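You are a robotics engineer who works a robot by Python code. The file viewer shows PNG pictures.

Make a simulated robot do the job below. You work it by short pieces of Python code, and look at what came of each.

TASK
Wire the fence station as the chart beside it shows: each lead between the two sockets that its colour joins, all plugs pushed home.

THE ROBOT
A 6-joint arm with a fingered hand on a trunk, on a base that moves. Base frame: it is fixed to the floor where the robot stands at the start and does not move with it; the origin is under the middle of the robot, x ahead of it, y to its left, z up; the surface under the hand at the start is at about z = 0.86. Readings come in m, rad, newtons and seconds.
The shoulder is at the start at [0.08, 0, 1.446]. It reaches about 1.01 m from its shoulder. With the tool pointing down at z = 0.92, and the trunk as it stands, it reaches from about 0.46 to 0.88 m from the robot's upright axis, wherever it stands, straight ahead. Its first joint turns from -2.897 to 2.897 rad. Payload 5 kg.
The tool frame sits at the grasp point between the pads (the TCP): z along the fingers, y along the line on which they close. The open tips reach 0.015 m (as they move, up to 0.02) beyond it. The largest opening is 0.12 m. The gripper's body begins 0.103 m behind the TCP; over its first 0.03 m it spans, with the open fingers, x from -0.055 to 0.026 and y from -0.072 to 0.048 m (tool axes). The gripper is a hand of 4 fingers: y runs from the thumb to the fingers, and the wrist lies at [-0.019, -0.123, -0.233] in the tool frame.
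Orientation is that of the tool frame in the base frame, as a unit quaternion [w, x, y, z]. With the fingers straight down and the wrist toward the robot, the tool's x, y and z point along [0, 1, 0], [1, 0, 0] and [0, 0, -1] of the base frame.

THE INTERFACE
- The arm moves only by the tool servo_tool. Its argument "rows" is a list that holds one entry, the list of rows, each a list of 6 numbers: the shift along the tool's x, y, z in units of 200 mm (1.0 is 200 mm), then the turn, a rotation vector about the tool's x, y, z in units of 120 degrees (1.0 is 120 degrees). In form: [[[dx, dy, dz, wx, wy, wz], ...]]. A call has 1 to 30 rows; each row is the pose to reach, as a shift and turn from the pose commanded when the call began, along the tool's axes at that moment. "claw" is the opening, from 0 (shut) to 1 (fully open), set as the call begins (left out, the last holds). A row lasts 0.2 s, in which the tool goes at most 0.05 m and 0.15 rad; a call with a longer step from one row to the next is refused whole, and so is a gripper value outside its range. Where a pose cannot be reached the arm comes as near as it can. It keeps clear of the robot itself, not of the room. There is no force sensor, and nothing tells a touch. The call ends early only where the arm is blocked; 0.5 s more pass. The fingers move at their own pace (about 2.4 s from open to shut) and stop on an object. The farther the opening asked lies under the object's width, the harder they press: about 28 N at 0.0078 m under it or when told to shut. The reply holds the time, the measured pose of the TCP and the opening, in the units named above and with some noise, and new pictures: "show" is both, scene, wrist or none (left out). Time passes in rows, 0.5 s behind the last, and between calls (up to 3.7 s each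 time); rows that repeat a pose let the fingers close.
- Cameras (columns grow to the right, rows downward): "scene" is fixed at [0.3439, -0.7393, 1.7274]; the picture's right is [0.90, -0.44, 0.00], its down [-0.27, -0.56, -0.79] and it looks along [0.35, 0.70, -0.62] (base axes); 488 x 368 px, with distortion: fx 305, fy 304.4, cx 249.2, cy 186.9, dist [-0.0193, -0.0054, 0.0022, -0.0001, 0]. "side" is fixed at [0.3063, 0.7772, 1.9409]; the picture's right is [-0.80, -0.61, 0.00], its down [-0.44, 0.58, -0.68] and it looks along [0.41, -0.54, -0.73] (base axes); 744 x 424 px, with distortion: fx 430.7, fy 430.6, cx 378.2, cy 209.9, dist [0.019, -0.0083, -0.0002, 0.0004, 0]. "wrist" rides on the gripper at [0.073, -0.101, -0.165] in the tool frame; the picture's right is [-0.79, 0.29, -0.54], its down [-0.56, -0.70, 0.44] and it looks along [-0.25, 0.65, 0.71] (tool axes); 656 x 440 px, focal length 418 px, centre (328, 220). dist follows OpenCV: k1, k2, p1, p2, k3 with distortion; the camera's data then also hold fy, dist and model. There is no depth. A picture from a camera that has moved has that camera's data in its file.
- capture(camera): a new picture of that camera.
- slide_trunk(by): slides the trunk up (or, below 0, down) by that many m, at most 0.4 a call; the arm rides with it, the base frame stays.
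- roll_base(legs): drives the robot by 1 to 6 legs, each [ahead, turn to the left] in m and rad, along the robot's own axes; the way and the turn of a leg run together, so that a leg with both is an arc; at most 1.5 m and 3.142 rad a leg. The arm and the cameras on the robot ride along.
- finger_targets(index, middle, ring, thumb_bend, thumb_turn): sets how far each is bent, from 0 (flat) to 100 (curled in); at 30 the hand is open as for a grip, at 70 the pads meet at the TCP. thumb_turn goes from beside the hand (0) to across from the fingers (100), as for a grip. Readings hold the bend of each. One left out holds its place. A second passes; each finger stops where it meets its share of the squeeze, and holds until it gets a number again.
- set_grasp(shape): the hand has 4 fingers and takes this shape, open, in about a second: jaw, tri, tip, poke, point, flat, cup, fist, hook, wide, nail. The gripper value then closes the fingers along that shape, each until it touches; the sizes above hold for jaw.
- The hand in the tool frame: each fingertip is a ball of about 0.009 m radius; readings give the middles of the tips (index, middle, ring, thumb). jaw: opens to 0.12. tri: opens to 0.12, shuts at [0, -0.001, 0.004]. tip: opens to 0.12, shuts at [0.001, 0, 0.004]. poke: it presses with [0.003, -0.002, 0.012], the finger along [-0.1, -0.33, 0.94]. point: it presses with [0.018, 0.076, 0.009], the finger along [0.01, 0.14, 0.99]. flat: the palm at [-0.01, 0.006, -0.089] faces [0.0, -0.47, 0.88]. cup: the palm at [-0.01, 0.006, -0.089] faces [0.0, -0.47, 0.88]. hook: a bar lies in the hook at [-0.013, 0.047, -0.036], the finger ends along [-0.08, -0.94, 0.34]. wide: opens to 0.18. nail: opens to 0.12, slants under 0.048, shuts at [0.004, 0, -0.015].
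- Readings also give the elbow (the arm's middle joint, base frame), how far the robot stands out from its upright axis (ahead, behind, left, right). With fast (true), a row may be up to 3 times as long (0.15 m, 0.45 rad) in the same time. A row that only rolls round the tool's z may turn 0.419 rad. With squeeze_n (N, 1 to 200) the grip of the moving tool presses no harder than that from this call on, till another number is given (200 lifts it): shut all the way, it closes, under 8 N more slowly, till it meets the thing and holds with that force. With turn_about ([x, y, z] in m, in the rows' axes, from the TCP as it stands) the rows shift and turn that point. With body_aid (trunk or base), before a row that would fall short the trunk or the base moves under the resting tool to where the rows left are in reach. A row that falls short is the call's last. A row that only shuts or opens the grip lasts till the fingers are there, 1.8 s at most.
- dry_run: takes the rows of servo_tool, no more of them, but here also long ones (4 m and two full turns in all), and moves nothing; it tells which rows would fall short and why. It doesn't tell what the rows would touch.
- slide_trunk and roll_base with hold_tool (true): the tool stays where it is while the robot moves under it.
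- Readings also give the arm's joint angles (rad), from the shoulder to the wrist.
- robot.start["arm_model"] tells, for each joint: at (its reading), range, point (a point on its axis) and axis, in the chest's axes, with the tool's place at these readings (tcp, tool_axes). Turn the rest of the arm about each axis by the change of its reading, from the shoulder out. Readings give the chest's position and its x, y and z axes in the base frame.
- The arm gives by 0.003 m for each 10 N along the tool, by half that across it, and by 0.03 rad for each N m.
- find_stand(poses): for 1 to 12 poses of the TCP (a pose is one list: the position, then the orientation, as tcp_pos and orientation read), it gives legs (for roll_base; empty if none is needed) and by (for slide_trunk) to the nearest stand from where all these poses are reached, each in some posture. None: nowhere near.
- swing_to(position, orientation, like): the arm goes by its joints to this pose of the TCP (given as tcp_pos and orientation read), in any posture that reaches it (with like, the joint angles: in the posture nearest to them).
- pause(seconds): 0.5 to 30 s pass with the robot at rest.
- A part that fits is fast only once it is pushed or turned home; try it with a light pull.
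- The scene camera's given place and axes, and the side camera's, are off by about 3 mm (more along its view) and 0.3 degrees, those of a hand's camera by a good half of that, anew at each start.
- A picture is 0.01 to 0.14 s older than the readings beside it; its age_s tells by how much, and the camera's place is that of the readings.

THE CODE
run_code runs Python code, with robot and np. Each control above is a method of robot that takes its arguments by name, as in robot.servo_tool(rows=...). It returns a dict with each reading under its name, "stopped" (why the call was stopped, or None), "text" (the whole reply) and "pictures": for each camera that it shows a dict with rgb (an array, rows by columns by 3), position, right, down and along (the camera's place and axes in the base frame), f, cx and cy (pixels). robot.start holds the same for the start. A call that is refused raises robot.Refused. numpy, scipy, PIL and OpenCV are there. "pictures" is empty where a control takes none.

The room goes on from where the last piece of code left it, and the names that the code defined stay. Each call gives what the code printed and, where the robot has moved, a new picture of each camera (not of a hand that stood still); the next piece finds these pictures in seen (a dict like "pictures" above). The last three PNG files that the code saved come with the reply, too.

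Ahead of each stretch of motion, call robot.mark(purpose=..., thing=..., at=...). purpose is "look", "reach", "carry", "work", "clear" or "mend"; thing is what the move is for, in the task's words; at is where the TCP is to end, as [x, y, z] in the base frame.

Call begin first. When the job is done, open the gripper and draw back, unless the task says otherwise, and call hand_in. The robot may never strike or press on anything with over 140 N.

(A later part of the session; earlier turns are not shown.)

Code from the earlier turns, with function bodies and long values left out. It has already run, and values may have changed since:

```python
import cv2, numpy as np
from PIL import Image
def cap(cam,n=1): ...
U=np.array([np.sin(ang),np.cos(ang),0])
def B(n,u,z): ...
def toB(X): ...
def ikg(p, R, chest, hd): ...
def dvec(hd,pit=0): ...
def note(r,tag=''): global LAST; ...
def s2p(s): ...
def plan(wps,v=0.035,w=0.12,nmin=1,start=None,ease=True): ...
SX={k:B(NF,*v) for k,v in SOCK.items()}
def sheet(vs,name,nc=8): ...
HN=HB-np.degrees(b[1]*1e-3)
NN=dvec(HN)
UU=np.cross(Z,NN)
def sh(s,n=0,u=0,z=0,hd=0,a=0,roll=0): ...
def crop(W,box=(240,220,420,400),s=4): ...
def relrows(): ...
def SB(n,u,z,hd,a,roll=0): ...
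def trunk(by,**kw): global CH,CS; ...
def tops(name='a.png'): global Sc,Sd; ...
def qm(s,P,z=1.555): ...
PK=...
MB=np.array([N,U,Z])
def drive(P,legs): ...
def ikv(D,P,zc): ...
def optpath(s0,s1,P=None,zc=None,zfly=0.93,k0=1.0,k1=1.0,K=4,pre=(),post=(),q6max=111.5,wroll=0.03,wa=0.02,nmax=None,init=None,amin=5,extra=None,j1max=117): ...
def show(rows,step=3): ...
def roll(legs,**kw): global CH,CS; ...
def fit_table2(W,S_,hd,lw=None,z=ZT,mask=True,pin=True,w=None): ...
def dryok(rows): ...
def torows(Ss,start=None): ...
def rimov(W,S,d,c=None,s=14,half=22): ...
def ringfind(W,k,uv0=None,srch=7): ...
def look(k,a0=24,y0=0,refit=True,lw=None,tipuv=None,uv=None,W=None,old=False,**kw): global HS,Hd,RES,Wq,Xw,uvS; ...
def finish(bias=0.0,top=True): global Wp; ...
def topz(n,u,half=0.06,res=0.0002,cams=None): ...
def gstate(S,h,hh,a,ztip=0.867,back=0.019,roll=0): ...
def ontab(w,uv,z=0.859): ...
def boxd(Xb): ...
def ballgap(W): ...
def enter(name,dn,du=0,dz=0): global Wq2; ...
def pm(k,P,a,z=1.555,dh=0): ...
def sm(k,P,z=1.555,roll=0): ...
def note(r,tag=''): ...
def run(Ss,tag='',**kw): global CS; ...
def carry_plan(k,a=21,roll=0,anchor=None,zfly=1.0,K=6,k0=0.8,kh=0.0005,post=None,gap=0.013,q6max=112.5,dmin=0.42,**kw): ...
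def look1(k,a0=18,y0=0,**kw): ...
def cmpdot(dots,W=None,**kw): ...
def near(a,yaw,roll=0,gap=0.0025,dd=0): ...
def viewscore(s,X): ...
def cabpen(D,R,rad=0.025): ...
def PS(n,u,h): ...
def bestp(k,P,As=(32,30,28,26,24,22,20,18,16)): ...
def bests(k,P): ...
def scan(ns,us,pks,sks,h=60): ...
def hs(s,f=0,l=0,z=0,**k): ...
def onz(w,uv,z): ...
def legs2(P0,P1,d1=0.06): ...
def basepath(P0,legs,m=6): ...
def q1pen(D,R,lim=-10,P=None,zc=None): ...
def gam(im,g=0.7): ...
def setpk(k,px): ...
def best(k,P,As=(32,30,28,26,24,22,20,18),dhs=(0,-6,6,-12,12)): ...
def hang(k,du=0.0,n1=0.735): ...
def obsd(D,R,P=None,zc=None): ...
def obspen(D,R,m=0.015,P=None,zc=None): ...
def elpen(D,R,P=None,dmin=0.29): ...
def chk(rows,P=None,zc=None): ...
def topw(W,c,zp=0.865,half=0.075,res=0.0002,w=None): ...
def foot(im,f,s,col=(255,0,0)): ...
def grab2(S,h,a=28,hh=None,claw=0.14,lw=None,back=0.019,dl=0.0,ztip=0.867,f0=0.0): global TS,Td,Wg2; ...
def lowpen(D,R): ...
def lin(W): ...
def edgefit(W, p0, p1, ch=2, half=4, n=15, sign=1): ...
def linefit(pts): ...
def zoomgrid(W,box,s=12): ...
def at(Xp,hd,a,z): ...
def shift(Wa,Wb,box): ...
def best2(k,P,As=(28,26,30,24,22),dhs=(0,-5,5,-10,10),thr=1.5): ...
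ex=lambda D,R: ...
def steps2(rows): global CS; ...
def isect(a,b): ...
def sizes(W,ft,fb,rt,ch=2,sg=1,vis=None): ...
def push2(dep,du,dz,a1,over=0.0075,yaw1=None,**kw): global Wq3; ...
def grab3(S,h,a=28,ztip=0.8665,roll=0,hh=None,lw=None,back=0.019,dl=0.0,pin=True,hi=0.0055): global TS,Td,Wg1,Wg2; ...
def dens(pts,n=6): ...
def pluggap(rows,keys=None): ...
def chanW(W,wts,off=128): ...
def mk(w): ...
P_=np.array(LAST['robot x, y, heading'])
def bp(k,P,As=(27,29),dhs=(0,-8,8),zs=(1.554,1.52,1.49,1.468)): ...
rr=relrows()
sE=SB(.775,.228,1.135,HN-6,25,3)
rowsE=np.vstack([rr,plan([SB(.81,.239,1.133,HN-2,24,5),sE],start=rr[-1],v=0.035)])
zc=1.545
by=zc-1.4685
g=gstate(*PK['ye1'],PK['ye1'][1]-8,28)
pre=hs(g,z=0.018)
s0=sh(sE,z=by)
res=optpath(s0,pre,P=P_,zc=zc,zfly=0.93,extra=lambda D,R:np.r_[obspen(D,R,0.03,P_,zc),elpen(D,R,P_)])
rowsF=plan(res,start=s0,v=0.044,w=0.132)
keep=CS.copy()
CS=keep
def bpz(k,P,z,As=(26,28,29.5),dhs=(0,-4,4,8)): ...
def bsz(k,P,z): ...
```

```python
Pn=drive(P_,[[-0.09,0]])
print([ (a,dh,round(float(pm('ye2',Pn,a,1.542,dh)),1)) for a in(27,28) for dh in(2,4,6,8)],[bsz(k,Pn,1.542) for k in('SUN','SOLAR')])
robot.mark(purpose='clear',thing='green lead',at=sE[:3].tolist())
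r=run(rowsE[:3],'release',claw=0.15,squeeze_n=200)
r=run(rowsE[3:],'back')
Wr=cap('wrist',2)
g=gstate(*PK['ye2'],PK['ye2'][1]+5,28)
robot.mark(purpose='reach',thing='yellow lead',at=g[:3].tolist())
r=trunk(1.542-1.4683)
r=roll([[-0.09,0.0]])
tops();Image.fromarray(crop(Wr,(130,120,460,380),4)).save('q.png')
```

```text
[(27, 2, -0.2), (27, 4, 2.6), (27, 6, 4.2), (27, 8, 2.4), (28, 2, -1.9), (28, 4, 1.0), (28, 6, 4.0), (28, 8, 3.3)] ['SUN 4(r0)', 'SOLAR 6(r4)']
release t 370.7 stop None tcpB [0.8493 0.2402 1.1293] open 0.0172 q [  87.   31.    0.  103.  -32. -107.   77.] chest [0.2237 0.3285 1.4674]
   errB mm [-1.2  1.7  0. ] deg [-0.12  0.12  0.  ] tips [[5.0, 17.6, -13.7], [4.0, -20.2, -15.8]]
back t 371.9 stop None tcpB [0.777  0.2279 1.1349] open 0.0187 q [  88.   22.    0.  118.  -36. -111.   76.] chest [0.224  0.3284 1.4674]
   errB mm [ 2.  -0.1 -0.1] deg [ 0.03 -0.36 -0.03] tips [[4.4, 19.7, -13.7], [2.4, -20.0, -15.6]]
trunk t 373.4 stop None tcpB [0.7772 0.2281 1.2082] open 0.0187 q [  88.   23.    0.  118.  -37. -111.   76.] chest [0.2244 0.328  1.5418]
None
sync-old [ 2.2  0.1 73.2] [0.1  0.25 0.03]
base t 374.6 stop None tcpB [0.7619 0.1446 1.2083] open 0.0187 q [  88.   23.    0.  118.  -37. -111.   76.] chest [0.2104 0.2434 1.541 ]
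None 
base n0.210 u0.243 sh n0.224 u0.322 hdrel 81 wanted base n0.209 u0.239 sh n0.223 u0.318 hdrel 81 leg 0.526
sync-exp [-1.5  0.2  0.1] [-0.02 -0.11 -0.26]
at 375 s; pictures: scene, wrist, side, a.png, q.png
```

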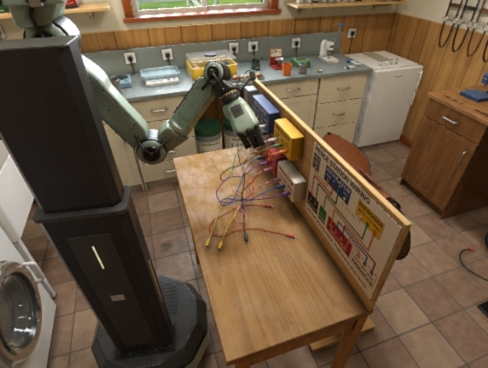

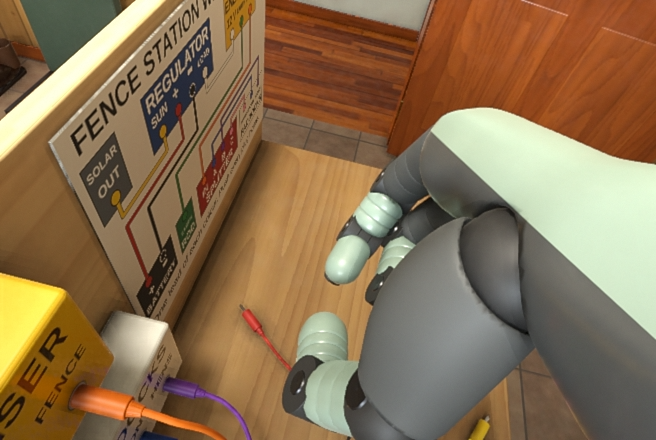

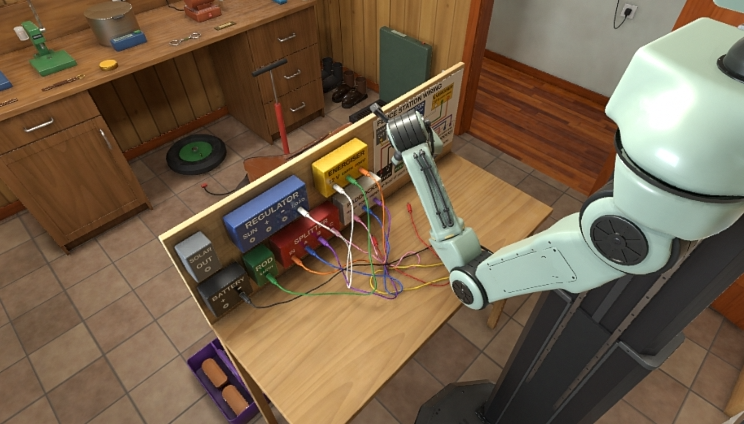

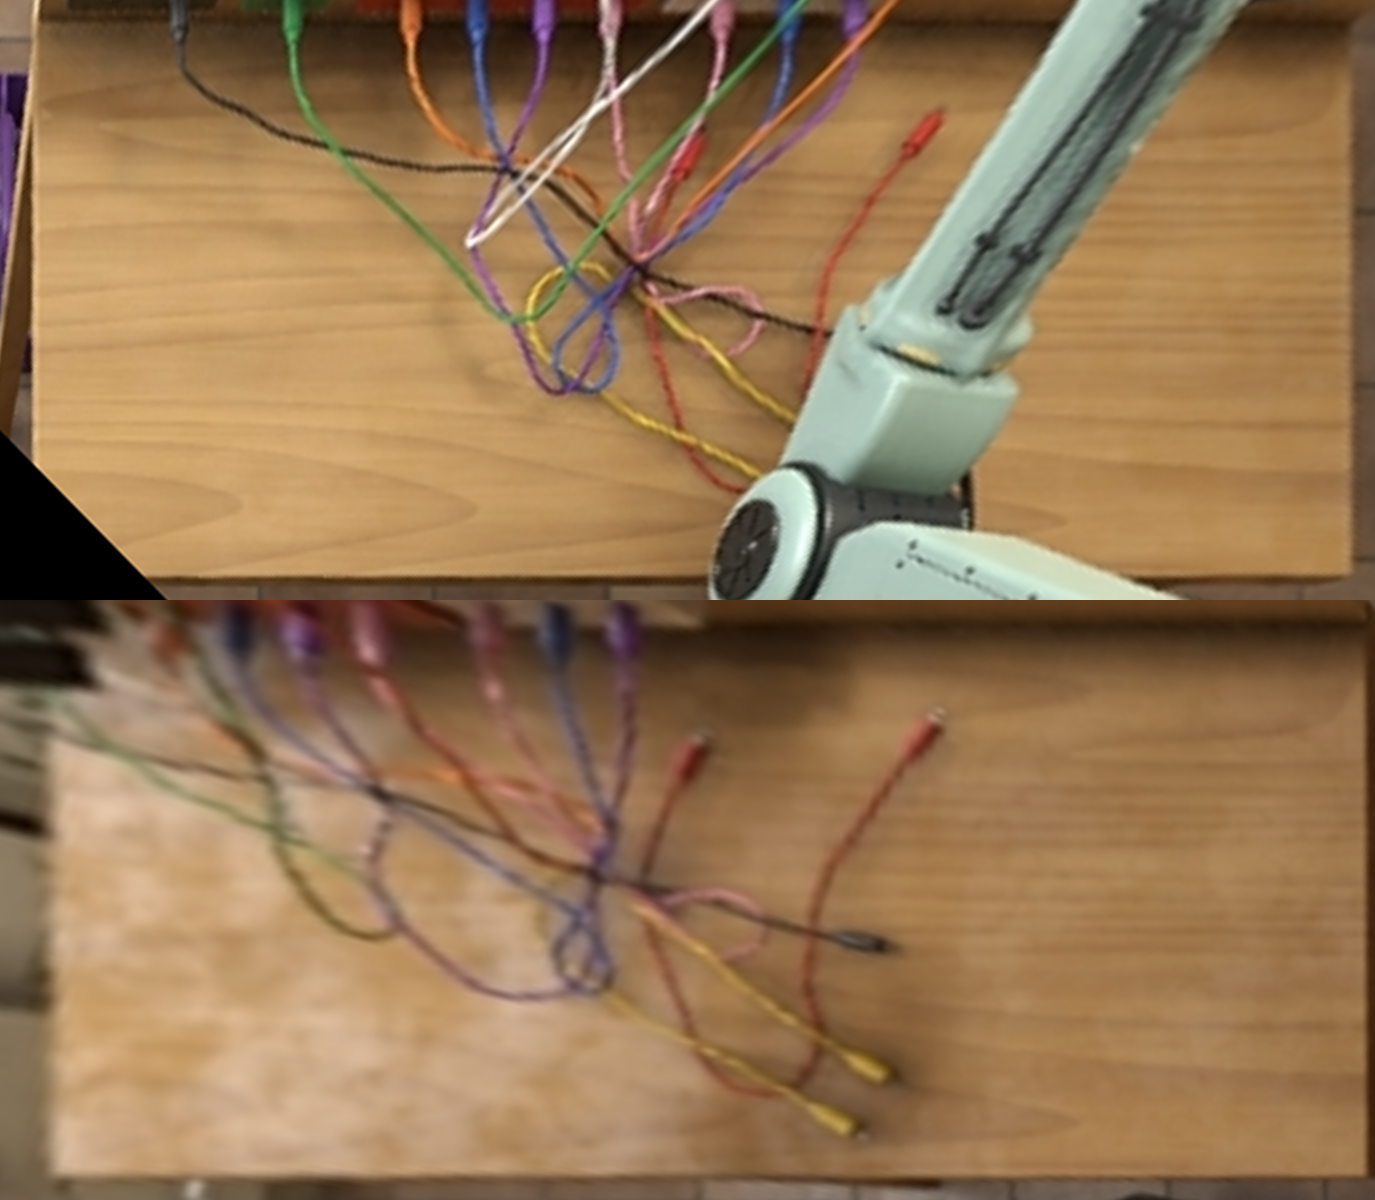

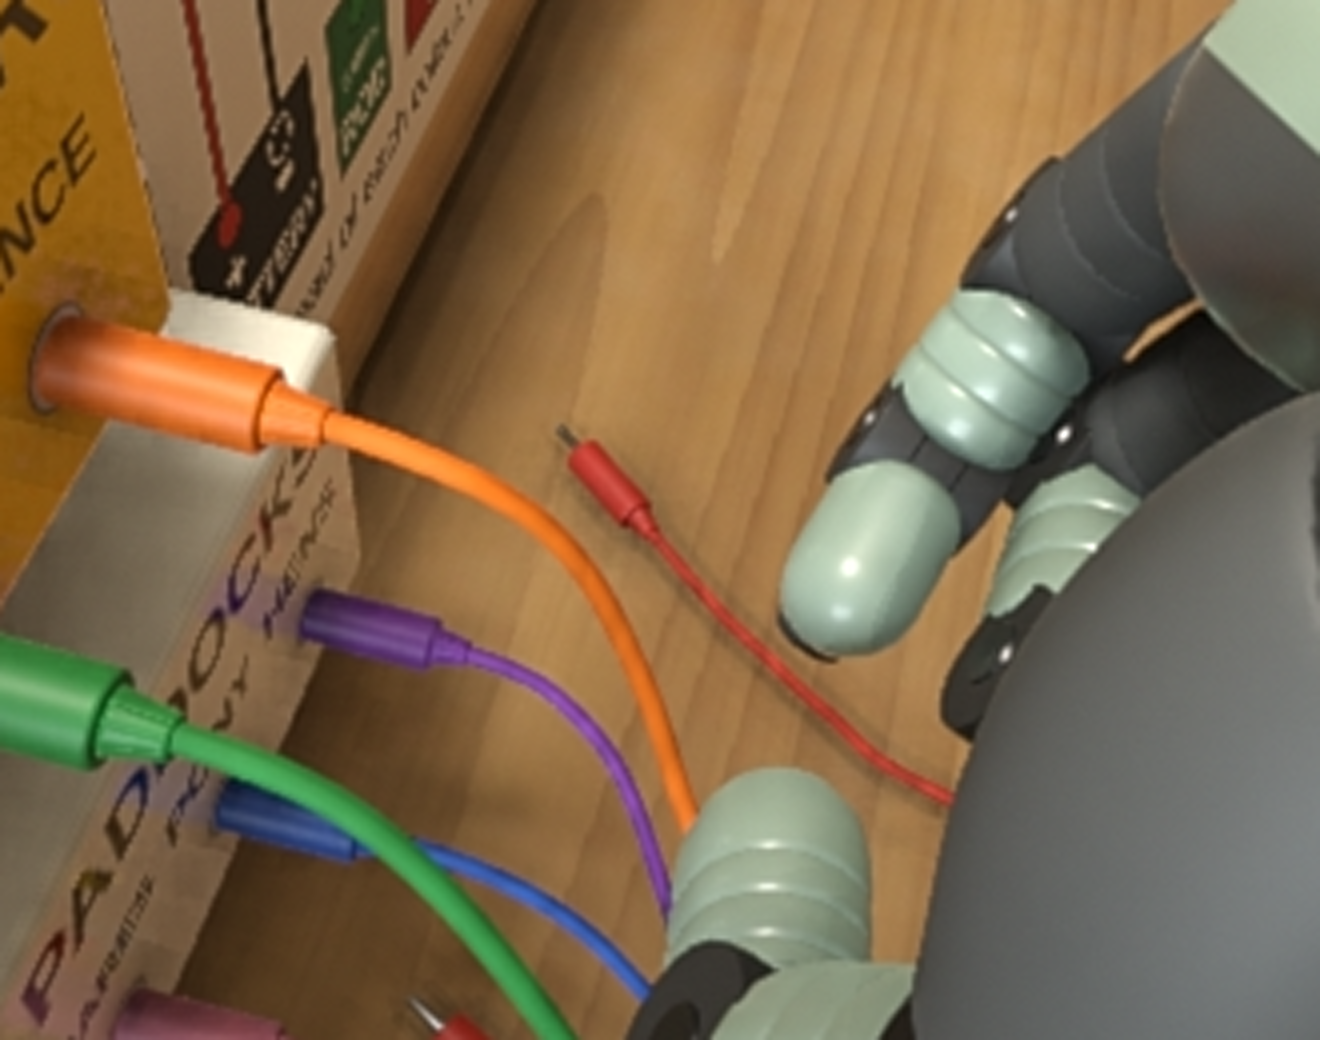

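```python
P_=np.array(LAST['robot x, y, heading']);zc=1.5415
print([ (a,dh,round(float(pm('ye2',P_,a,zc,dh)),1)) for a in(26,27,28) for dh in(4,6,8)])
g=gstate(*PK['ye2'],PK['ye2'][1]+6,27);pre=hs(g,z=0.018);print(CS[3],pre[3])
ext=lambda m:(lambda D,R:np.r_[obspen(D,R,m,P_,zc),elpen(D,R,P_)])
res=optpath(CS,pre,P=P_,zc=zc,zfly=0.93,K=5,extra=ext(0.03))
rowsF=plan(res,v=0.044,w=0.138);show(rowsF,2);chk(rowsF,P_,zc);print(steps2(rowsF))
```

```text
[(26, 4, 4.0), (26, 6, 2.9), (26, 8, 1.1), (27, 4, 2.5), (27, 6, 3.8), (27, 8, 2.0), (28, 4, 0.9), (28, 6, 3.9), (28, 8, 2.9)]
-13.386321015818343 237.4162109870064
    [0.761 0.145 1.203] [-1. 25.  3.]
    [0.76  0.146 1.182] [14. 25.  2.]
    [0.758 0.146 1.161] [30. 25.  2.]
    [0.756 0.146 1.141] [45. 25.  2.]
    [0.754 0.146 1.12 ] [60. 25.  2.]
    [0.75  0.145 1.1  ] [76. 24.  2.]
    [0.745 0.141 1.079] [91. 24.  3.]
    [0.738 0.135 1.058] [106.  24.   4.]
    [0.727 0.124 1.037] [122.  23.   5.]
    [0.71  0.107 1.016] [137.  23.   5.]
    [0.688 0.086 0.995] [153.  24.   6.]
    [0.665 0.067 0.976] [168.  24.   6.]
    [0.639 0.051 0.958] [183.  24.   7.]
    [0.619 0.042 0.938] [199.  25.   6.]
    [0.602 0.041 0.916] [214.  25.   4.]
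    [0.588 0.043 0.894] [229.  26.   2.]
    [0.577 0.047 0.874] [243.  27.   0.]
    [0.575 0.047 0.87 ] [245.  27.   0.]
rows 34 joint margin 3.4(row 29) hand 68 cam 223 wrist 145 | over table hand 46 cam 191 q [  89.   13.    0.   27.  -34. -112. -168.] [117.  47.   0. 122.  40. -89.  73.]
cord gap mm [106, 98, 90, 82, 76, 70, 66, 62, 56, 51, 49, 49, 51, 53, 53, 53, 56, 58, 61, 69, 80, 88, 95, 101, 108, 118, 128, 134, 114, 94, 75, 57, 41, 33]
margins [6, 10, 14, 18, 21, 19, 16, 14, 11, 9, 8, 7, 6, 5, 5, 5, 5, 5, 5, 5, 4, 4, 4, 4, 4, 3, 3, 3, 3, 3, 4, 4, 5, 4] steps [0.018 0.141]
[0.0182 0.1346]
at 375 s; pictures: none, as the robot has not moved
```

```python
assert dryok(rowsF)
r=run(rowsF,'fly',claw=0.15)
cap('wrist');Wg=cap('wrist',3);S1,hd1,im=fit_table2(Wg,*PK['ye2'])
tw,f=topw(Wg,(0.59,0.06),half=0.07);foot(tw,f,gstate(S1,hd1,hd1+6,27))
sheet([im,tw],'t.png')
```

```text
fly t 378.6 stop None tcpB [0.7279 0.1208 1.0384] open 0.0187 q [ 117.   32.    0.   71.   40. -105.  -49.] chest [0.2094 0.2397 1.5403]
   errB mm [ 1.3 -3.3  1.2] deg [ 0.49 -0.22  0.18] tips [[4.4, 19.7, -13.7], [2.4, -20.0, -15.6]]
fly t 382.4 stop None tcpB [0.5774 0.0457 0.8699] open 0.0187 q [ 103.   33.    0.   38.  -21. -110. -168.] chest [0.2103 0.2399 1.5408]
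   errB mm [ 2.3 -1.7 -0.1] deg [ 0.4  -0.1   0.07] tips [[4.4, 19.7, -13.7], [2.4, -20.0, -15.6]]
[(684, [-0.3, 6.7, 230.9]), (-110, [0.4, -1.9, 227.1])]
plug [0.5675 0.0402 0.8655] hd rel 238.5
at 382 s; pictures: scene, wrist, side, t.png
```

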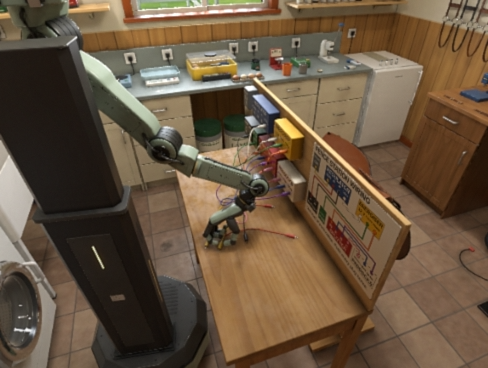

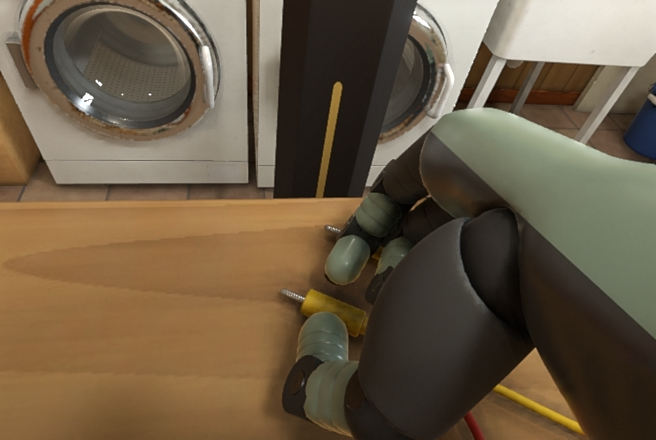

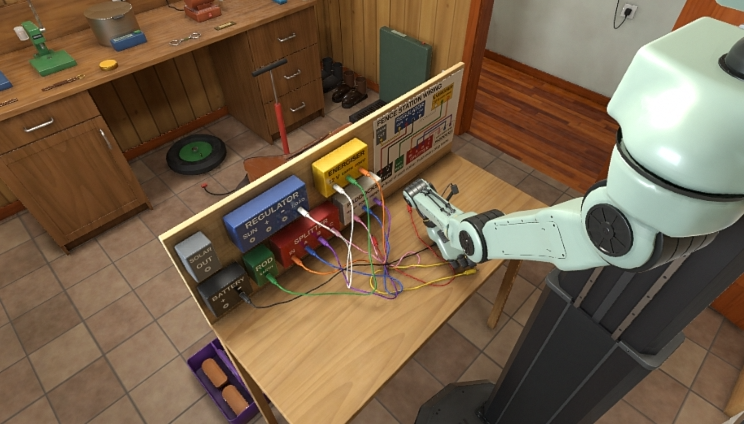

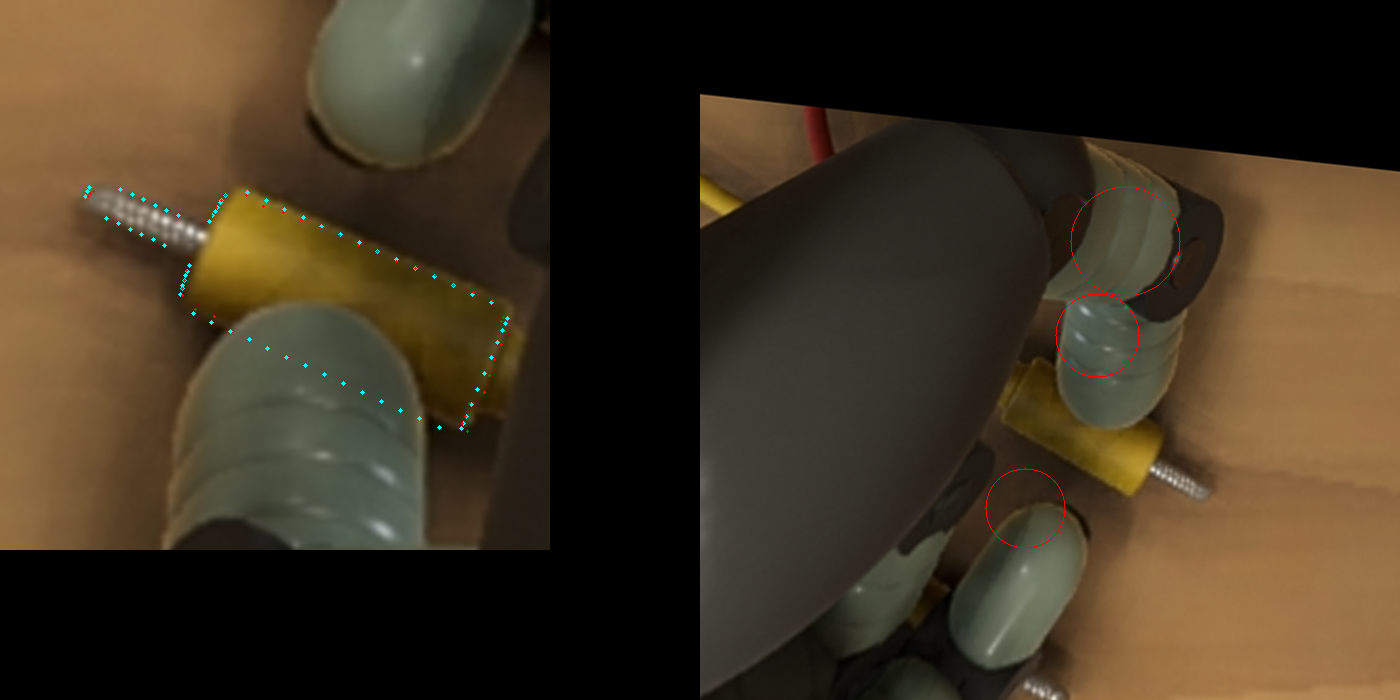

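```python
PK['ye2']=(S1,hd1)
print([(dh,round(float(pm('ye2',P_,27,zc,dh)),1)) for dh in(2,3,4,5,6)])
grab3(S1,hd1,a=27,hh=hd1+4.5,ztip=0.8668,back=0.019)
```

```text
[(2, 1.6), (3, 3.0), (4, 4.4), (5, 4.8), (6, 4.5)]
rows 4 joint margin 4.4(row 0) hand 188 cam 232 wrist 146 | over table hand 28 cam 173 q [ 103.   33.    0.   30.  -20. -110. -168.] [ 103.   35.    0.   37.  -19. -106. -164.]
down t 383.6 stop None tcpB [0.5743 0.05   0.8545] open 0.0191 q [ 103.   36.    0.   28.  -19. -105. -164.] chest [0.2101 0.2388 1.5418]
   errB mm [ 1.4 -3.7  2.7] deg [ 0.16 -0.12 -0.04] tips [[4.3, 18.2, -15.3], [3.8, -18.8, -16.3]]
close5 t 384.3 stop None tcpB [0.5749 0.0502 0.8545] open 0.0102 q [ 103.   36.    0.   29.  -19. -105. -164.] chest [0.2104 0.2389 1.5418]
   errB mm [ 2.  -3.5  2.7] deg [ 0.33 -0.13  0.04] tips [[5.2, 11.4, -14.5], [3.8, -15.6, -17.2]]
[74.0, 93.0, 95.0, 48.0, 100.0]
[(742, [0.9, -1.1, 233.6]), (717, [0.9, -1.1, 233.7])]
plug [0.5685 0.0392 0.8655] hd rel 241.2
S [18.555   0.1094 -2.9965] M [  2.4891  -0.4635 -11.0933] [26.747   1.8239] tcp z 0.854474397814787 PP z 0.8694847841167344
at 384 s; pictures: scene, wrist, side, g.png
```

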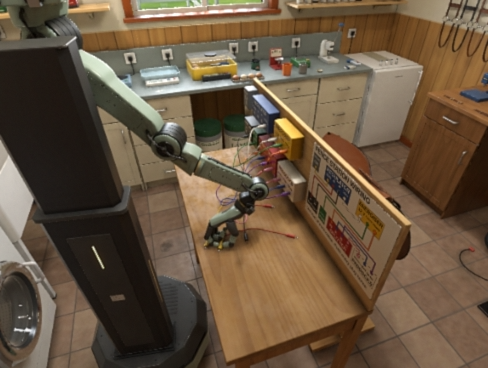

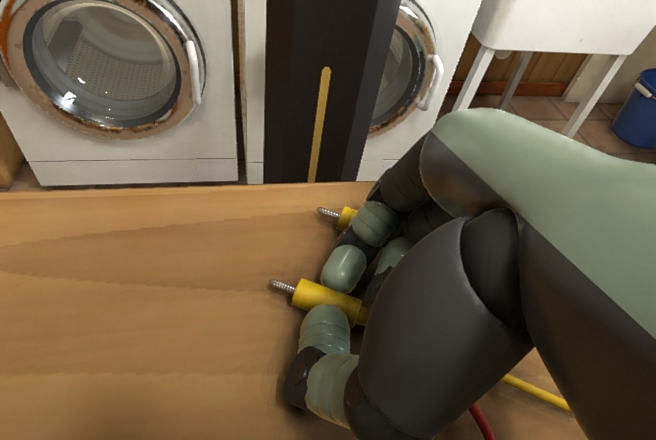

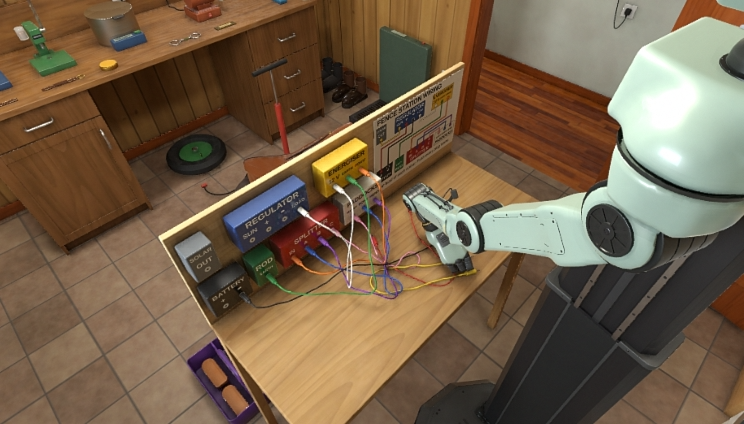

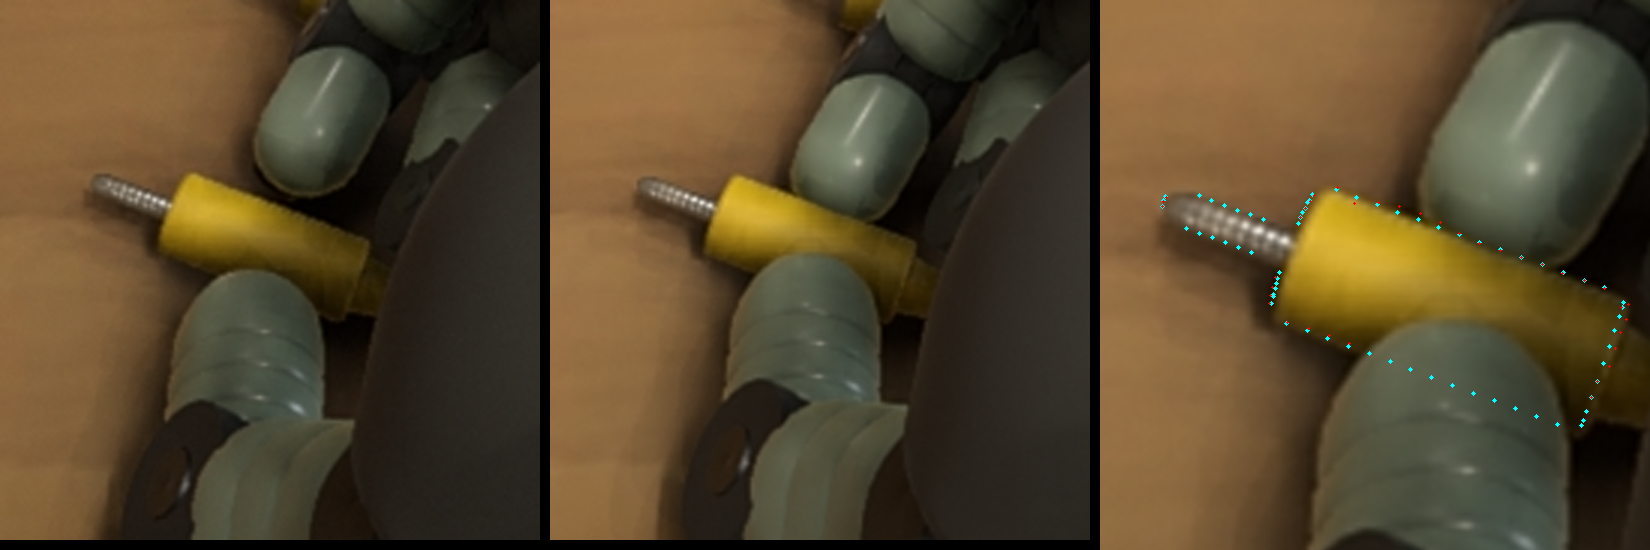

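```python
for n_,u_,z_,hd_,a_ in[(.53,-.16,1.0,235,27),(.52,-.16,1.0,215,27),(.50,-.16,1.0,225,25),(.50,-.18,1.02,225,25),(.50,-.15,1.04,195,25),(.50,-.13,1.04,180,25)]:
    s=SB(n_,u_,z_,HN+hd_,a_);q,d,_,_=ikv(s[None],P_,zc);print((n_,u_,z_,hd_,a_),q.round(),d.round(3),qm(s,P_,zc)[0],'L %.2f'%(np.linalg.norm(s[:3]-0.03*dvec(s[3])-B(.715,.24,.865))-.21))
sX=SB(.505,-.175,1.025,HN+215,25)
lift=[sh(CS,z=0.001),sh(CS,z=0.004),sh(CS,z=0.012,hd=-1)]
rest=plan([SB(.56,.01,.90,HN+238,27),SB(.53,-.09,.965,HN+230,26),sX],start=lift[-1],v=0.04)
rowsC=np.vstack([lift,rest]);show(rowsC,1);o=chk(rowsC);print(steps2(rowsC))
```

```text
(0.53, -0.16, 1.0, 235, 27) [[ 124.  -29. -113.  178.]] [0.742] -5.726162268795008 L 0.22
(0.52, -0.16, 1.0, 215, 27) [[ 128.  -18. -112. -164.]] [0.774] -99 L 0.23
(0.5, -0.16, 1.0, 225, 25) [[ 128.  -24. -116. -177.]] [0.742] -6.143279660785424 L 0.24
(0.5, -0.18, 1.02, 225, 25) [[ 129.  -24. -115. -178.]] [0.747] -7.287642408340389 L 0.26
(0.5, -0.15, 1.04, 195, 25) [[ 134.   -6. -117. -150.]] [0.762] -99 L 0.25
(0.5, -0.13, 1.04, 180, 25) [[ 136.    4. -117. -137.]] [0.758] -99 L 0.24
    [0.573 0.054 0.853] [243.  27.   0.]
    [0.573 0.054 0.856] [243.  27.   0.]
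    [0.573 0.054 0.864] [242.  27.   0.]
    [0.568 0.038 0.877] [241.  27.   0.]
    [0.56  0.009 0.899] [238.  27.   0.]
    [ 0.551 -0.021  0.92 ] [236.  27.   0.]
    [ 0.542 -0.051  0.94 ] [233.  26.   0.]
    [ 0.533 -0.082  0.96 ] [230.  26.   0.]
    [ 0.524 -0.112  0.981] [226.  26.   0.]
    [ 0.515 -0.142  1.002] [221.  25.   0.]
    [ 0.508 -0.165  1.018] [217.  25.   0.]
    [ 0.505 -0.175  1.025] [215.  25.   0.]
    [ 0.505 -0.175  1.025] [215.  25.   0.]
rows 12 joint margin -99.0(row 10) hand 186 cam 233 wrist 146 | over table hand 29 cam 174 q [ 103.   33.    0.   27.  -23. -120. -174.] [ 127.   51.    0.   44.  -19. -106. -164.]
cord gap mm [34, 34, 36, 56, 92, 130, 172, 217, 261, 303, 341, 355]
margins [8, 7, 6, 3, 0, -2, -4, -5, -4, -5, -99, -99] steps [0.038 0.082]
[0.0377 0.0825]
at 384 s; pictures: none, as the robot has not moved
```

```python
rng=np.random.default_rng(0);N=200000
nn=rng.uniform(.40,.70,N);uu=rng.uniform(-.25,.1,N);zz=rng.uniform(.9,1.25,N);hh_=rng.uniform(120,245,N);aa=rng.uniform(15,38,N)
D=np.c_[nn[:,None]*NN[None,:2]+uu[:,None]*UU[None,:2],zz,hh_+HN,aa,np.zeros(N)]
print(B(.5,.1,1),NN*.5+UU*.1)
D=D[:40000]
q,d,_,_=ikv(D,P_,zc);ok=(q[:,0]<118)&(q[:,2]>-112)&(np.abs(q[:,3])<168)&(d<0.742)
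dv=np.c_[np.cos(np.radians(D[:,3])),np.sin(np.radians(D[:,3])),np.zeros(len(D))]
L=np.linalg.norm(D[:,:3]-0.03*dv-B(.715,.24,.865),axis=1)-.21
for zm in(0.95,1.0,1.05,1.1,1.15,1.2):
    m=ok&(D[:,2]<zm);ii=np.argsort(-L*m)[:2]
    for i in ii: print(zm,toB(D[i,:3]).round(3),(D[i,3:]-[HN,0,0]).round(),q[i].round(),'L %.3f'%L[i])
```

```text
[100000.0128 100000.0992 100001.    ] [0.5088 0.0334 0.    ]
Traceback (most recent call last):
  File "code287", line 11, in <module>
    for i in ii: print(zm,toB(D[i,:3]).round(3),(D[i,3:]-[HN,0,0]).round(),q[i].round(),'L %.3f'%L[i])
                          ~~~^^^^^^^^^
  File "code6", line 3, in toB
    def toB(X): X=np.asarray(X); return np.array([X@N,X@U,X[2]])
                                                  ~^~
ValueError: matmul: Input operand 1 does not have enough dimensions (has 0, gufunc core with signature (n?,k),(k,m?)->(n?,m?) requires 1)
at 384 s; pictures: none, as the robot has not moved
```

```python
import types,dis
def gl(code):
    s={i.argval for i in dis.get_instructions(code) if i.opname=='LOAD_GLOBAL'}
    for c in code.co_consts:
        if isinstance(c,types.CodeType): s|=gl(c)
    return s
used={}
for k_,f_ in list(globals().items()):
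    if isinstance(f_,types.FunctionType) and f_.__globals__ is globals():
        for nm in gl(f_.__code__): used.setdefault(nm,[]).append(k_)
print({k:v[:4] for k,v in used.items() if not callable(globals().get(k)) and not isinstance(globals().get(k),types.ModuleType) and k in globals()})
print(U,UU,NN,MB)
```

```text
{'robot': ['cap', 'dry', 'run', 'release'], 'JI': ['fkc', 'ik'], 'PT': ['fkc', 'ikg'], 'AX': ['fkc', 'ikg', 'ikv', '_ikv'], 'RT0': ['fkc', 'ikg'], 'TCP0': ['fkc'], 'Q0': ['fkc', 'ikg'], 'Z': ['B', 'RA', 'sockdet', 'sim'], 'U': ['B', 'toB', 'sockdet', 'onU'], 'N': ['B', 'toB', 'onN', 'sim'], 'WT': ['ikg', 'amap', 'clear', '_ikv'], 'RG': ['marg'], 'ZS': ['best', 'bestp', 'bests', 'best2'], 'PL': ['amap', 'pk'], 'WK': ['fitplug', 'fit_table'], 'DIM': ['overlay', 'fit_table', 'fit_hand', 'aim'], 'S_': ['fun'], 'CS': ['sync', 'plan', 'torows', 'run'], 'LAST': ['sync', 'heading', 'check', 'fit_hand'], 'ERR': ['run', 'finish', 'grab2', 'grab3'], 'SX': ['detall', 'sock_tool', 'sock_cmd', 'sk'], 'RCn': ['toolcam', 'wcam'], 'CT': ['toolcam', 'wcam', 'fit_hand', 'sock_tool'], 'RC0': ['wcam', 'west'], 'ZT': ['fit_table', 'topv', 'shoulder_from_top', 'top2B'], 'lift': ['mk'], 'AG': ['grasp_state'], 'PP': ['grasp_state', 'grab', 'grab2', 'at'], 'HN': ['PS', 'aim', 'aimt', 'pushpath'], 'NF': ['sockpos'], 'BOX': ['sockpos'], 'SOCK': ['sockpos'], 'RC': ['runba'], 'W0': ['runba'], 'CT0': ['runba', 'sock_tool', 'west'], 'NN': ['aim', 'aimt', 'render', 'ringov'], 'UU': ['render', 'ringov', 'imgdown', 'sh'], 'O_': ['render'], 'tex': ['render'], 'res': ['render'], 'W19c': ['sim'], 'box': ['sim'], 'obs': ['score'], 'mask': ['score'], 'MG': ['pin_state', 'pushpath', 'prelook', 'fit_notip'], 'FBIAS': ['west'], 'CH': ['west', 'trunk'], 'Wq3': ['finish', 'push', 'repush', 'push2'],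 'bx': ['finish', 'enter', 'push', 'repush'], 'Wp': ['finish', 'viewscore'], 'Wg': ['grab', 'grab2', 'grab3'], 'Wg2': ['grab', 'grab2', 'grab3'], 'TS': ['grab', 'grab2', 'grab3'], 'Td': ['grab', 'grab2', 'grab3'], 'HS': ['prelook', 'look', 'near', 'look1'], 'Hd': ['prelook', 'look', 'near', 'look1'], 'Wq': ['prelook', 'look2', 'look', 'enter'], 'uvS': ['prelook', 'look'], 'ss': ['prelook'], 'Wq2': ['look2', 'enter', 'push', 'repush'], 'WK0': ['fit_notip', 'fit2', 'tilt', 'fit_table2'], 'LPV': ['fit2'], 'RES': ['look'], 'WH': ['look'], 'TIP0': ['sk', 'smax', 'sm', 'pluggap'], 'LOG': ['trunk', '_note'], 'Xw': ['near'], 'Sd': ['tops', 'topz'], 'Sc': ['tops', 'topz'], 'LEGS': ['legclear'], 'ho1': ['go1'], 'So1': ['go1'], 'PK': ['amax', 'table', 'pm', 'setpk'], 'MB': ['clear', 'optpath', 'lowpen'], 'HP': ['clear', 'optpath'], 'A7': ['_ikv', 'optpath'], 'SC': ['optpath'], 'TIP1': ['carry_plan'], 'HM': ['viewscore'], 'CAB': ['cabpen'], 'HP2': ['cabpen', 'obsd'], 'OBS': ['obsd', 'pluggap'], 'Wg1': ['grab3'], 'P_': ['ext'], 'zc': ['ext']}
[0.1282 0.9917 0.    ] [ 0.1314  0.9913 -0.    ] [ 0.9913 -0.1314  0.    ] [[ 0.9917 -0.1282  0.    ]
 [ 0.1282  0.9917  0.    ]
 [ 0.      0.      1.    ]]
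at 384 s; pictures: none, as the robot has not moved
```

```python
N=MB[0].copy();print(toB(CS[:3]).round(3),toB(SX['SUN']).round(4))
Lq=np.linalg.norm(D[:,:3]-0.03*dv-B(.715,.24,.865),axis=1)-.21
for zm in(0.95,1.0,1.05,1.1,1.15,1.2):
    m=ok&(D[:,2]<zm);ii=np.argsort(-Lq*m)[:2]
    for i in ii: print(zm,toB(D[i,:3]).round(3),(D[i,3:]-[HN,0,0]).round(),q[i].round(),'L %.3f'%Lq[i])
```

```text
[0.573 0.054 0.852] [0.8869 0.5527 1.1291]
0.95 [ 0.524 -0.168  1.147] [200.  19.   0.] [ 134.   -6. -134. -160.] L 0.304
0.95 [ 0.521 -0.165  1.214] [157.  21.   0.] [ 142.   25. -136. -109.] L 0.359
1.0 [ 0.524 -0.168  1.147] [200.  19.   0.] [ 134.   -6. -134. -160.] L 0.304
1.0 [ 0.521 -0.165  1.214] [157.  21.   0.] [ 142.   25. -136. -109.] L 0.359
1.05 [ 0.524 -0.168  1.147] [200.  19.   0.] [ 134.   -6. -134. -160.] L 0.304
1.05 [ 0.521 -0.165  1.214] [157.  21.   0.] [ 142.   25. -136. -109.] L 0.359
1.1 [ 0.524 -0.168  1.147] [200.  19.   0.] [ 134.   -6. -134. -160.] L 0.304
1.1 [ 0.521 -0.165  1.214] [157.  21.   0.] [ 142.   25. -136. -109.] L 0.359
1.15 [ 0.524 -0.168  1.147] [200.  19.   0.] [ 134.   -6. -134. -160.] L 0.304
1.15 [ 0.521 -0.165  1.214] [157.  21.   0.] [ 142.   25. -136. -109.] L 0.359
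1.2 [ 0.524 -0.168  1.147] [200.  19.   0.] [ 134.   -6. -134. -160.] L 0.304
1.2 [ 0.521 -0.165  1.214] [157.  21.   0.] [ 142.   25. -136. -109.] L 0.359
at 384 s; pictures: none, as the robot has not moved
```

```python
print(ok.sum(),(q[:,0]<118).mean(),(q[:,2]>-112).mean(),(np.abs(q[:,3])<168).mean(),(d<0.742).mean())
print(ikv(CS[None],P_,zc)[:2])
print(robot.start['arm_model'])
```

```text
3 0.178875 0.174875 0.869925 0.549925
(array([[ 103.231 ,  -18.9573, -104.759 , -164.3288]]), array([0.7433]))
{'at': [-0.08936, 0.39514, 0.0, 1.6647, -0.05428, -1.41633, 0.07976], 'range': [[-2.86234, 2.86234], [-1.15192, 2.16421], [0.0, 0.0], [0.03491, 2.56563], [-2.86234, 2.86234], [-2.00713, 2.00713], [-3.00197, 3.00197]], 'point': [[0.0799, 0.0, 0.1051], [0.0799, 0.0, 0.0001], [0.1267, 0.0042, -0.1126], [0.2716, 0.0172, -0.3607], [0.3853, 0.0273, -0.3438], [0.5885, 0.0456, -0.2352], [0.6307, 0.0456, -0.2911]], 'axis': [[0.0001, 0.0, -1.0], [0.0892, -0.996, 0.0], [0.0, 0.0, 0.0], [0.0892, -0.996, 0.0], [0.8792, 0.0788, 0.47], [0.0637, -0.9968, 0.0479], [0.6018, 0.0, -0.7986]], 'slides': [False, False, False, False, False, False, False], 'tcp': [0.7115, 0.065, -0.4682], 'tool_axes': [[0.0, 1.0, 0.0], [1.0, 0.0, 0.0], [0.0, 0.0, -1.0]]}
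at 384 s; pictures: none, as the robot has not moved
```

```python
okb=(q[:,2]>-112)&(np.abs(q[:,3])<168)&(d<0.742)
for q0m in(120,124,128,132):
  for zm in(1.0,1.1,1.25):
    m=okb&(D[:,2]<zm)&(q[:,0]<q0m)
    if not m.any(): continue
    i=np.argmax(np.where(m,Lq,-9));s=D[i]
    r=robot.dry_run(rows=[torows([s])])
    print(q0m,zm,toB(s[:3]).round(3),(s[3:]-[HN,0,0]).round(),q[i].round(),'L %.3f'%Lq[i],r['text'][:160].replace('\n',' '))
```

```text
120 1.0 [0.674 0.07  0.968] [156.  23.   0.] [ 120.   31. -106.  -97.] L 0.000 would fall short: row 1 (row 1: the arm is stretched; short by 0.141 m and 1.379 rad; another posture of the arm reaches the last pose; with body_aid the robot 
120 1.1 [0.698 0.092 1.02 ] [142.  33.   0.] [ 120.   39. -109.  -76.] L 0.017 would fall short: row 1 (row 1: the arm is stretched; short by 0.2 m and 1.658 rad; another posture of the arm reaches the last pose; with body_aid the robot lo
120 1.25 [0.698 0.092 1.02 ] [142.  33.   0.] [ 120.   39. -109.  -76.] L 0.017 would fall short: row 1 (row 1: the arm is stretched; short by 0.2 m and 1.658 rad; another posture of the arm reaches the last pose; with body_aid the robot lo
124 1.0 [ 0.546 -0.139  0.962] [245.  17.   0.] [ 123.  -26. -111.  166.] L 0.187 would fall short: row 1 (row 1: joint 6 at its end (1 is at the shoulder); short by 0.169 m and 0.14 rad; another posture of the arm reaches the last pose; with
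124 1.1 [ 0.546 -0.139  0.962] [245.  17.   0.] [ 123.  -26. -111.  166.] L 0.187 would fall short: row 1 (row 1: joint 6 at its end (1 is at the shoulder); short by 0.169 m and 0.14 rad; another posture of the arm reaches the last pose; with
124 1.25 [ 0.546 -0.139  0.962] [245.  17.   0.] [ 123.  -26. -111.  166.] L 0.187 would fall short: row 1 (row 1: joint 6 at its end (1 is at the shoulder); short by 0.169 m and 0.14 rad; another posture of the arm reaches the last pose; with
128 1.0 [ 0.445 -0.146  0.931] [243.  30.   0.] [ 126.  -38. -110.  167.] L 0.236 would fall short: row 1 (row 1: joint 6 at its end (1 is at the shoulder); short by 0.179 m and 0.052 rad; no clear posture reaches the last pose from here; it 
128 1.1 [ 0.445 -0.146  0.931] [243.  30.   0.] [ 126.  -38. -110.  167.] L 0.236 would fall short: row 1 (row 1: joint 6 at its end (1 is at the shoulder); short by 0.179 m and 0.052 rad; no clear posture reaches the last pose from here; it 
128 1.25 [ 0.445 -0.146  0.931] [243.  30.   0.] [ 126.  -38. -110.  167.] L 0.236 would fall short: row 1 (row 1: joint 6 at its end (1 is at the shoulder); short by 0.179 m and 0.052 rad; no clear posture reaches the last pose from here; it 
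132 1.0 [ 0.428 -0.204  0.982] [242.  37.   0.] [ 130.  -45. -110.  165.] L 0.302 would fall short: row 1 (row 1: joint 6 at its end (1 is at the shoulder); short by 0.244 m and 0.122 rad; no clear posture reaches the last pose from here; wit
132 1.1 [ 0.47  -0.237  1.029] [244.  36.   0.] [ 129.  -45. -110.  163.] L 0.322 would fall short: row 1 (row 1: joint 6 at its end (1 is at the shoulder); short by 0.279 m and 0.122 rad; no clear posture reaches the last pose from here; wit
132 1.25 [ 0.47  -0.237  1.029] [244.  36.   0.] [ 129.  -45. -110.  163.] L 0.322 would fall short: row 1 (row 1: joint 6 at its end (1 is at the shoulder); short by 0.279 m and 0.122 rad; no clear posture reaches the last pose from here; wit
at 386 s; pictures: scene, wrist, side
```

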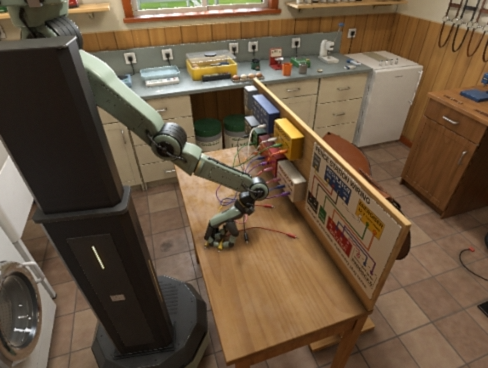

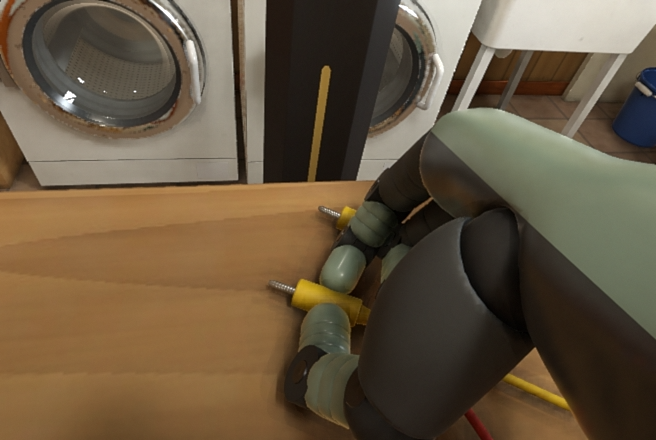

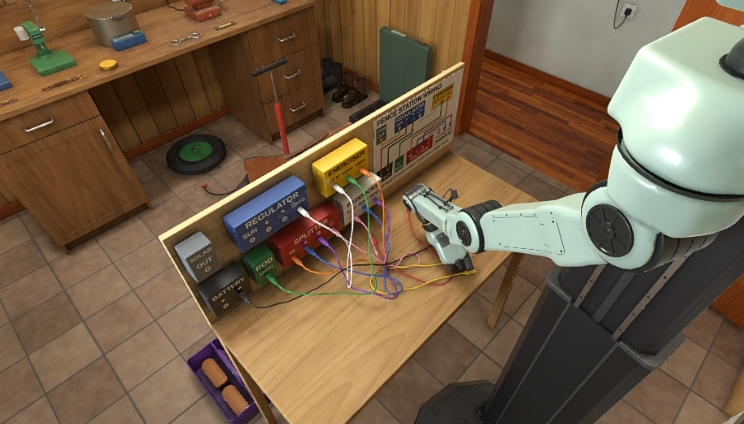

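```python
M_=150000
nn=rng.uniform(.42,.68,M_);uu=rng.uniform(-.25,.05,M_);zz=rng.uniform(.9,1.25,M_);hh_=rng.uniform(170,245,M_);aa=rng.uniform(18,36,M_);ro_=rng.uniform(-5,25,M_)
D=np.c_[nn[:,None]*N[None,:2]+uu[:,None]*U[None,:2],zz,hh_+HN,aa,ro_]
q,d,_,_=ikv(D,P_,zc)
dv=np.c_[np.cos(np.radians(D[:,3])),np.sin(np.radians(D[:,3])),np.zeros(len(D))]
Lq=np.linalg.norm(D[:,:3]-0.03*dv-B(.715,.24,.865),axis=1)-.21
okb=(q[:,2]>-112)&(q[:,3]>-168)&(q[:,3]<0)&(d<0.742);print(okb.sum())
for q0m in(118,122,126,130):
  for zm in(1.0,1.1,1.2):
    m=okb&(D[:,2]<zm)&(q[:,0]<q0m)
    if not m.any(): continue
    i=np.argmax(np.where(m,Lq,-9));s=D[i]
    print(q0m,zm,toB(s[:3]).round(3),(s[3:]-[HN,0,0]).round(),q[i].round(),'L %.3f'%Lq[i])
```

```text
2442
118 1.0 [ 0.61  -0.155  0.986] [231.  34.  22.] [ 118.  -27. -103. -162.] L 0.190
118 1.1 [ 0.65  -0.167  1.072] [223.  32.  25.] [ 118.  -23. -109. -157.] L 0.230
118 1.2 [ 0.65  -0.167  1.072] [223.  32.  25.] [ 118.  -23. -109. -157.] L 0.230
122 1.0 [ 0.61  -0.182  0.982] [227.  28.  24.] [ 122.  -22.  -99. -164.] L 0.216
122 1.1 [ 0.64  -0.196  1.068] [224.  28.  24.] [ 121.  -21. -106. -163.] L 0.256
122 1.2 [ 0.64  -0.196  1.068] [224.  28.  24.] [ 121.  -21. -106. -163.] L 0.256
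126 1.0 [ 0.569 -0.223  0.983] [232.  35.  25.] [ 124.  -29.  -96. -166.] L 0.263
126 1.1 [ 0.567 -0.236  1.068] [226.  36.  20.] [ 125.  -30. -107. -167.] L 0.304
126 1.2 [ 0.567 -0.236  1.068] [226.  36.  20.] [ 125.  -30. -107. -167.] L 0.304
130 1.0 [ 0.52  -0.23   0.978] [224.  33.  23.] [ 129.  -27.  -99. -165.] L 0.285
130 1.1 [ 0.586 -0.247  1.09 ] [217.  27.  24.] [ 128.  -21. -107. -163.] L 0.320
130 1.2 [ 0.58  -0.244  1.112] [221.  33.  23.] [ 126.  -27. -111. -165.] L 0.328
at 386 s; pictures: none, as the robot has not moved
```

```python
def qm(s,P,z=1.555):
    q=ikg(*s2p(s),np.array([P[0],P[1],z]),P[2])
    if q is None: return -99,None
    q=np.degrees(q);return min(115-abs(q[5]),172-abs(q[6]),q[3]-18,(Q0M-abs(q[0])),164-abs(q[4]),q[1]+66),q
Q0M=127
sX=SB(.59,-.20,1.04,HN+227,31,19)
lift=[sh(CS,z=0.001),sh(CS,z=0.004),sh(CS,z=0.012,hd=-1,roll=0.5)]
rest=plan([SB(.572,.01,.90,HN+238,28,5),SB(.575,-.09,.96,HN+232,30,12),sX],start=lift[-1],v=0.04)
rowsC=np.vstack([lift,rest]);show(rowsC,1);o=chk(rowsC);print(steps2(rowsC));print(o[:,6:].round())
print(robot.dry_run(rows=[torows(rowsC)])['text'][:400])
```

```text
[0.573 0.054 0.853] [243.  27.   0.]
    [0.573 0.054 0.856] [243.  27.   0.]
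    [0.573 0.054 0.864] [242.  27.   0.]
    [0.573 0.038 0.876] [241.  27.   2.]
    [0.573 0.01  0.898] [239.  28.   5.]
    [ 0.573 -0.02   0.918] [237.  29.   7.]
    [ 0.574 -0.05   0.936] [235.  29.   9.]
    [ 0.576 -0.08   0.956] [233.  30.  11.]
    [ 0.579 -0.11   0.976] [232.  30.  13.]
    [ 0.582 -0.139  0.996] [230.  30.  15.]
    [ 0.586 -0.168  1.017] [229.  31.  17.]
    [ 0.589 -0.19   1.033] [228.  31.  18.]
    [ 0.59 -0.2   1.04] [227.  31.  19.]
    [ 0.59 -0.2   1.04] [227.  31.  19.]
rows 13 joint margin 0.5(row 6) hand 187 cam 233 wrist 146 | over table hand 29 cam 174 q [ 103.   31.    0.   30.  -25. -114. -169.] [ 123.   50.    0.   50.  -19. -106. -164.]
cord gap mm [34, 34, 35, 51, 79, 108, 139, 171, 203, 235, 259, 278, 288]
margins [8, 7, 5, 3, 1, 1, 1, 1, 1, 2, 3, 4, 4] steps [0.036 0.062]
[0.0358 0.0622]
[[ 103.   35.    0.   30.  -19. -106. -164.]
 [ 103.   34.    0.   32.  -19. -107. -165.]
 [ 103.   33.    0.   37.  -19. -110. -165.]
 [ 105.   32.    0.   41.  -19. -112. -166.]
 [ 107.   31.    0.   47.  -21. -114. -167.]
 [ 110.   32.    0.   49.  -22. -114. -168.]
 [ 113.   34.    0.   50.  -23. -114. -168.]
 [ 115.   36.    0.   50.  -24. -114. -169.]
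 [ 117.   39.    0.   48.  -25. -114. -169.]
 [ 119.   42.    0.   46.  -25. -113. -169.]
 [ 121.   46.    0.   43.  -25. -111. -169.]
 [ 122.   49.    0.   39.  -25. -109. -168.]
 [ 123.   50.    0.   37.  -25. -109. -168.]]
every row is in reach
fingertips at the last pose, as now bent (base frame): [[0.552, -0.263, 1.05], [0.585, -0.238, 1.088], [0.605, -0.228, 1.086], [0.569, -0.281, 1.06]]
at 386 s; pictures: scene, wrist, side
```

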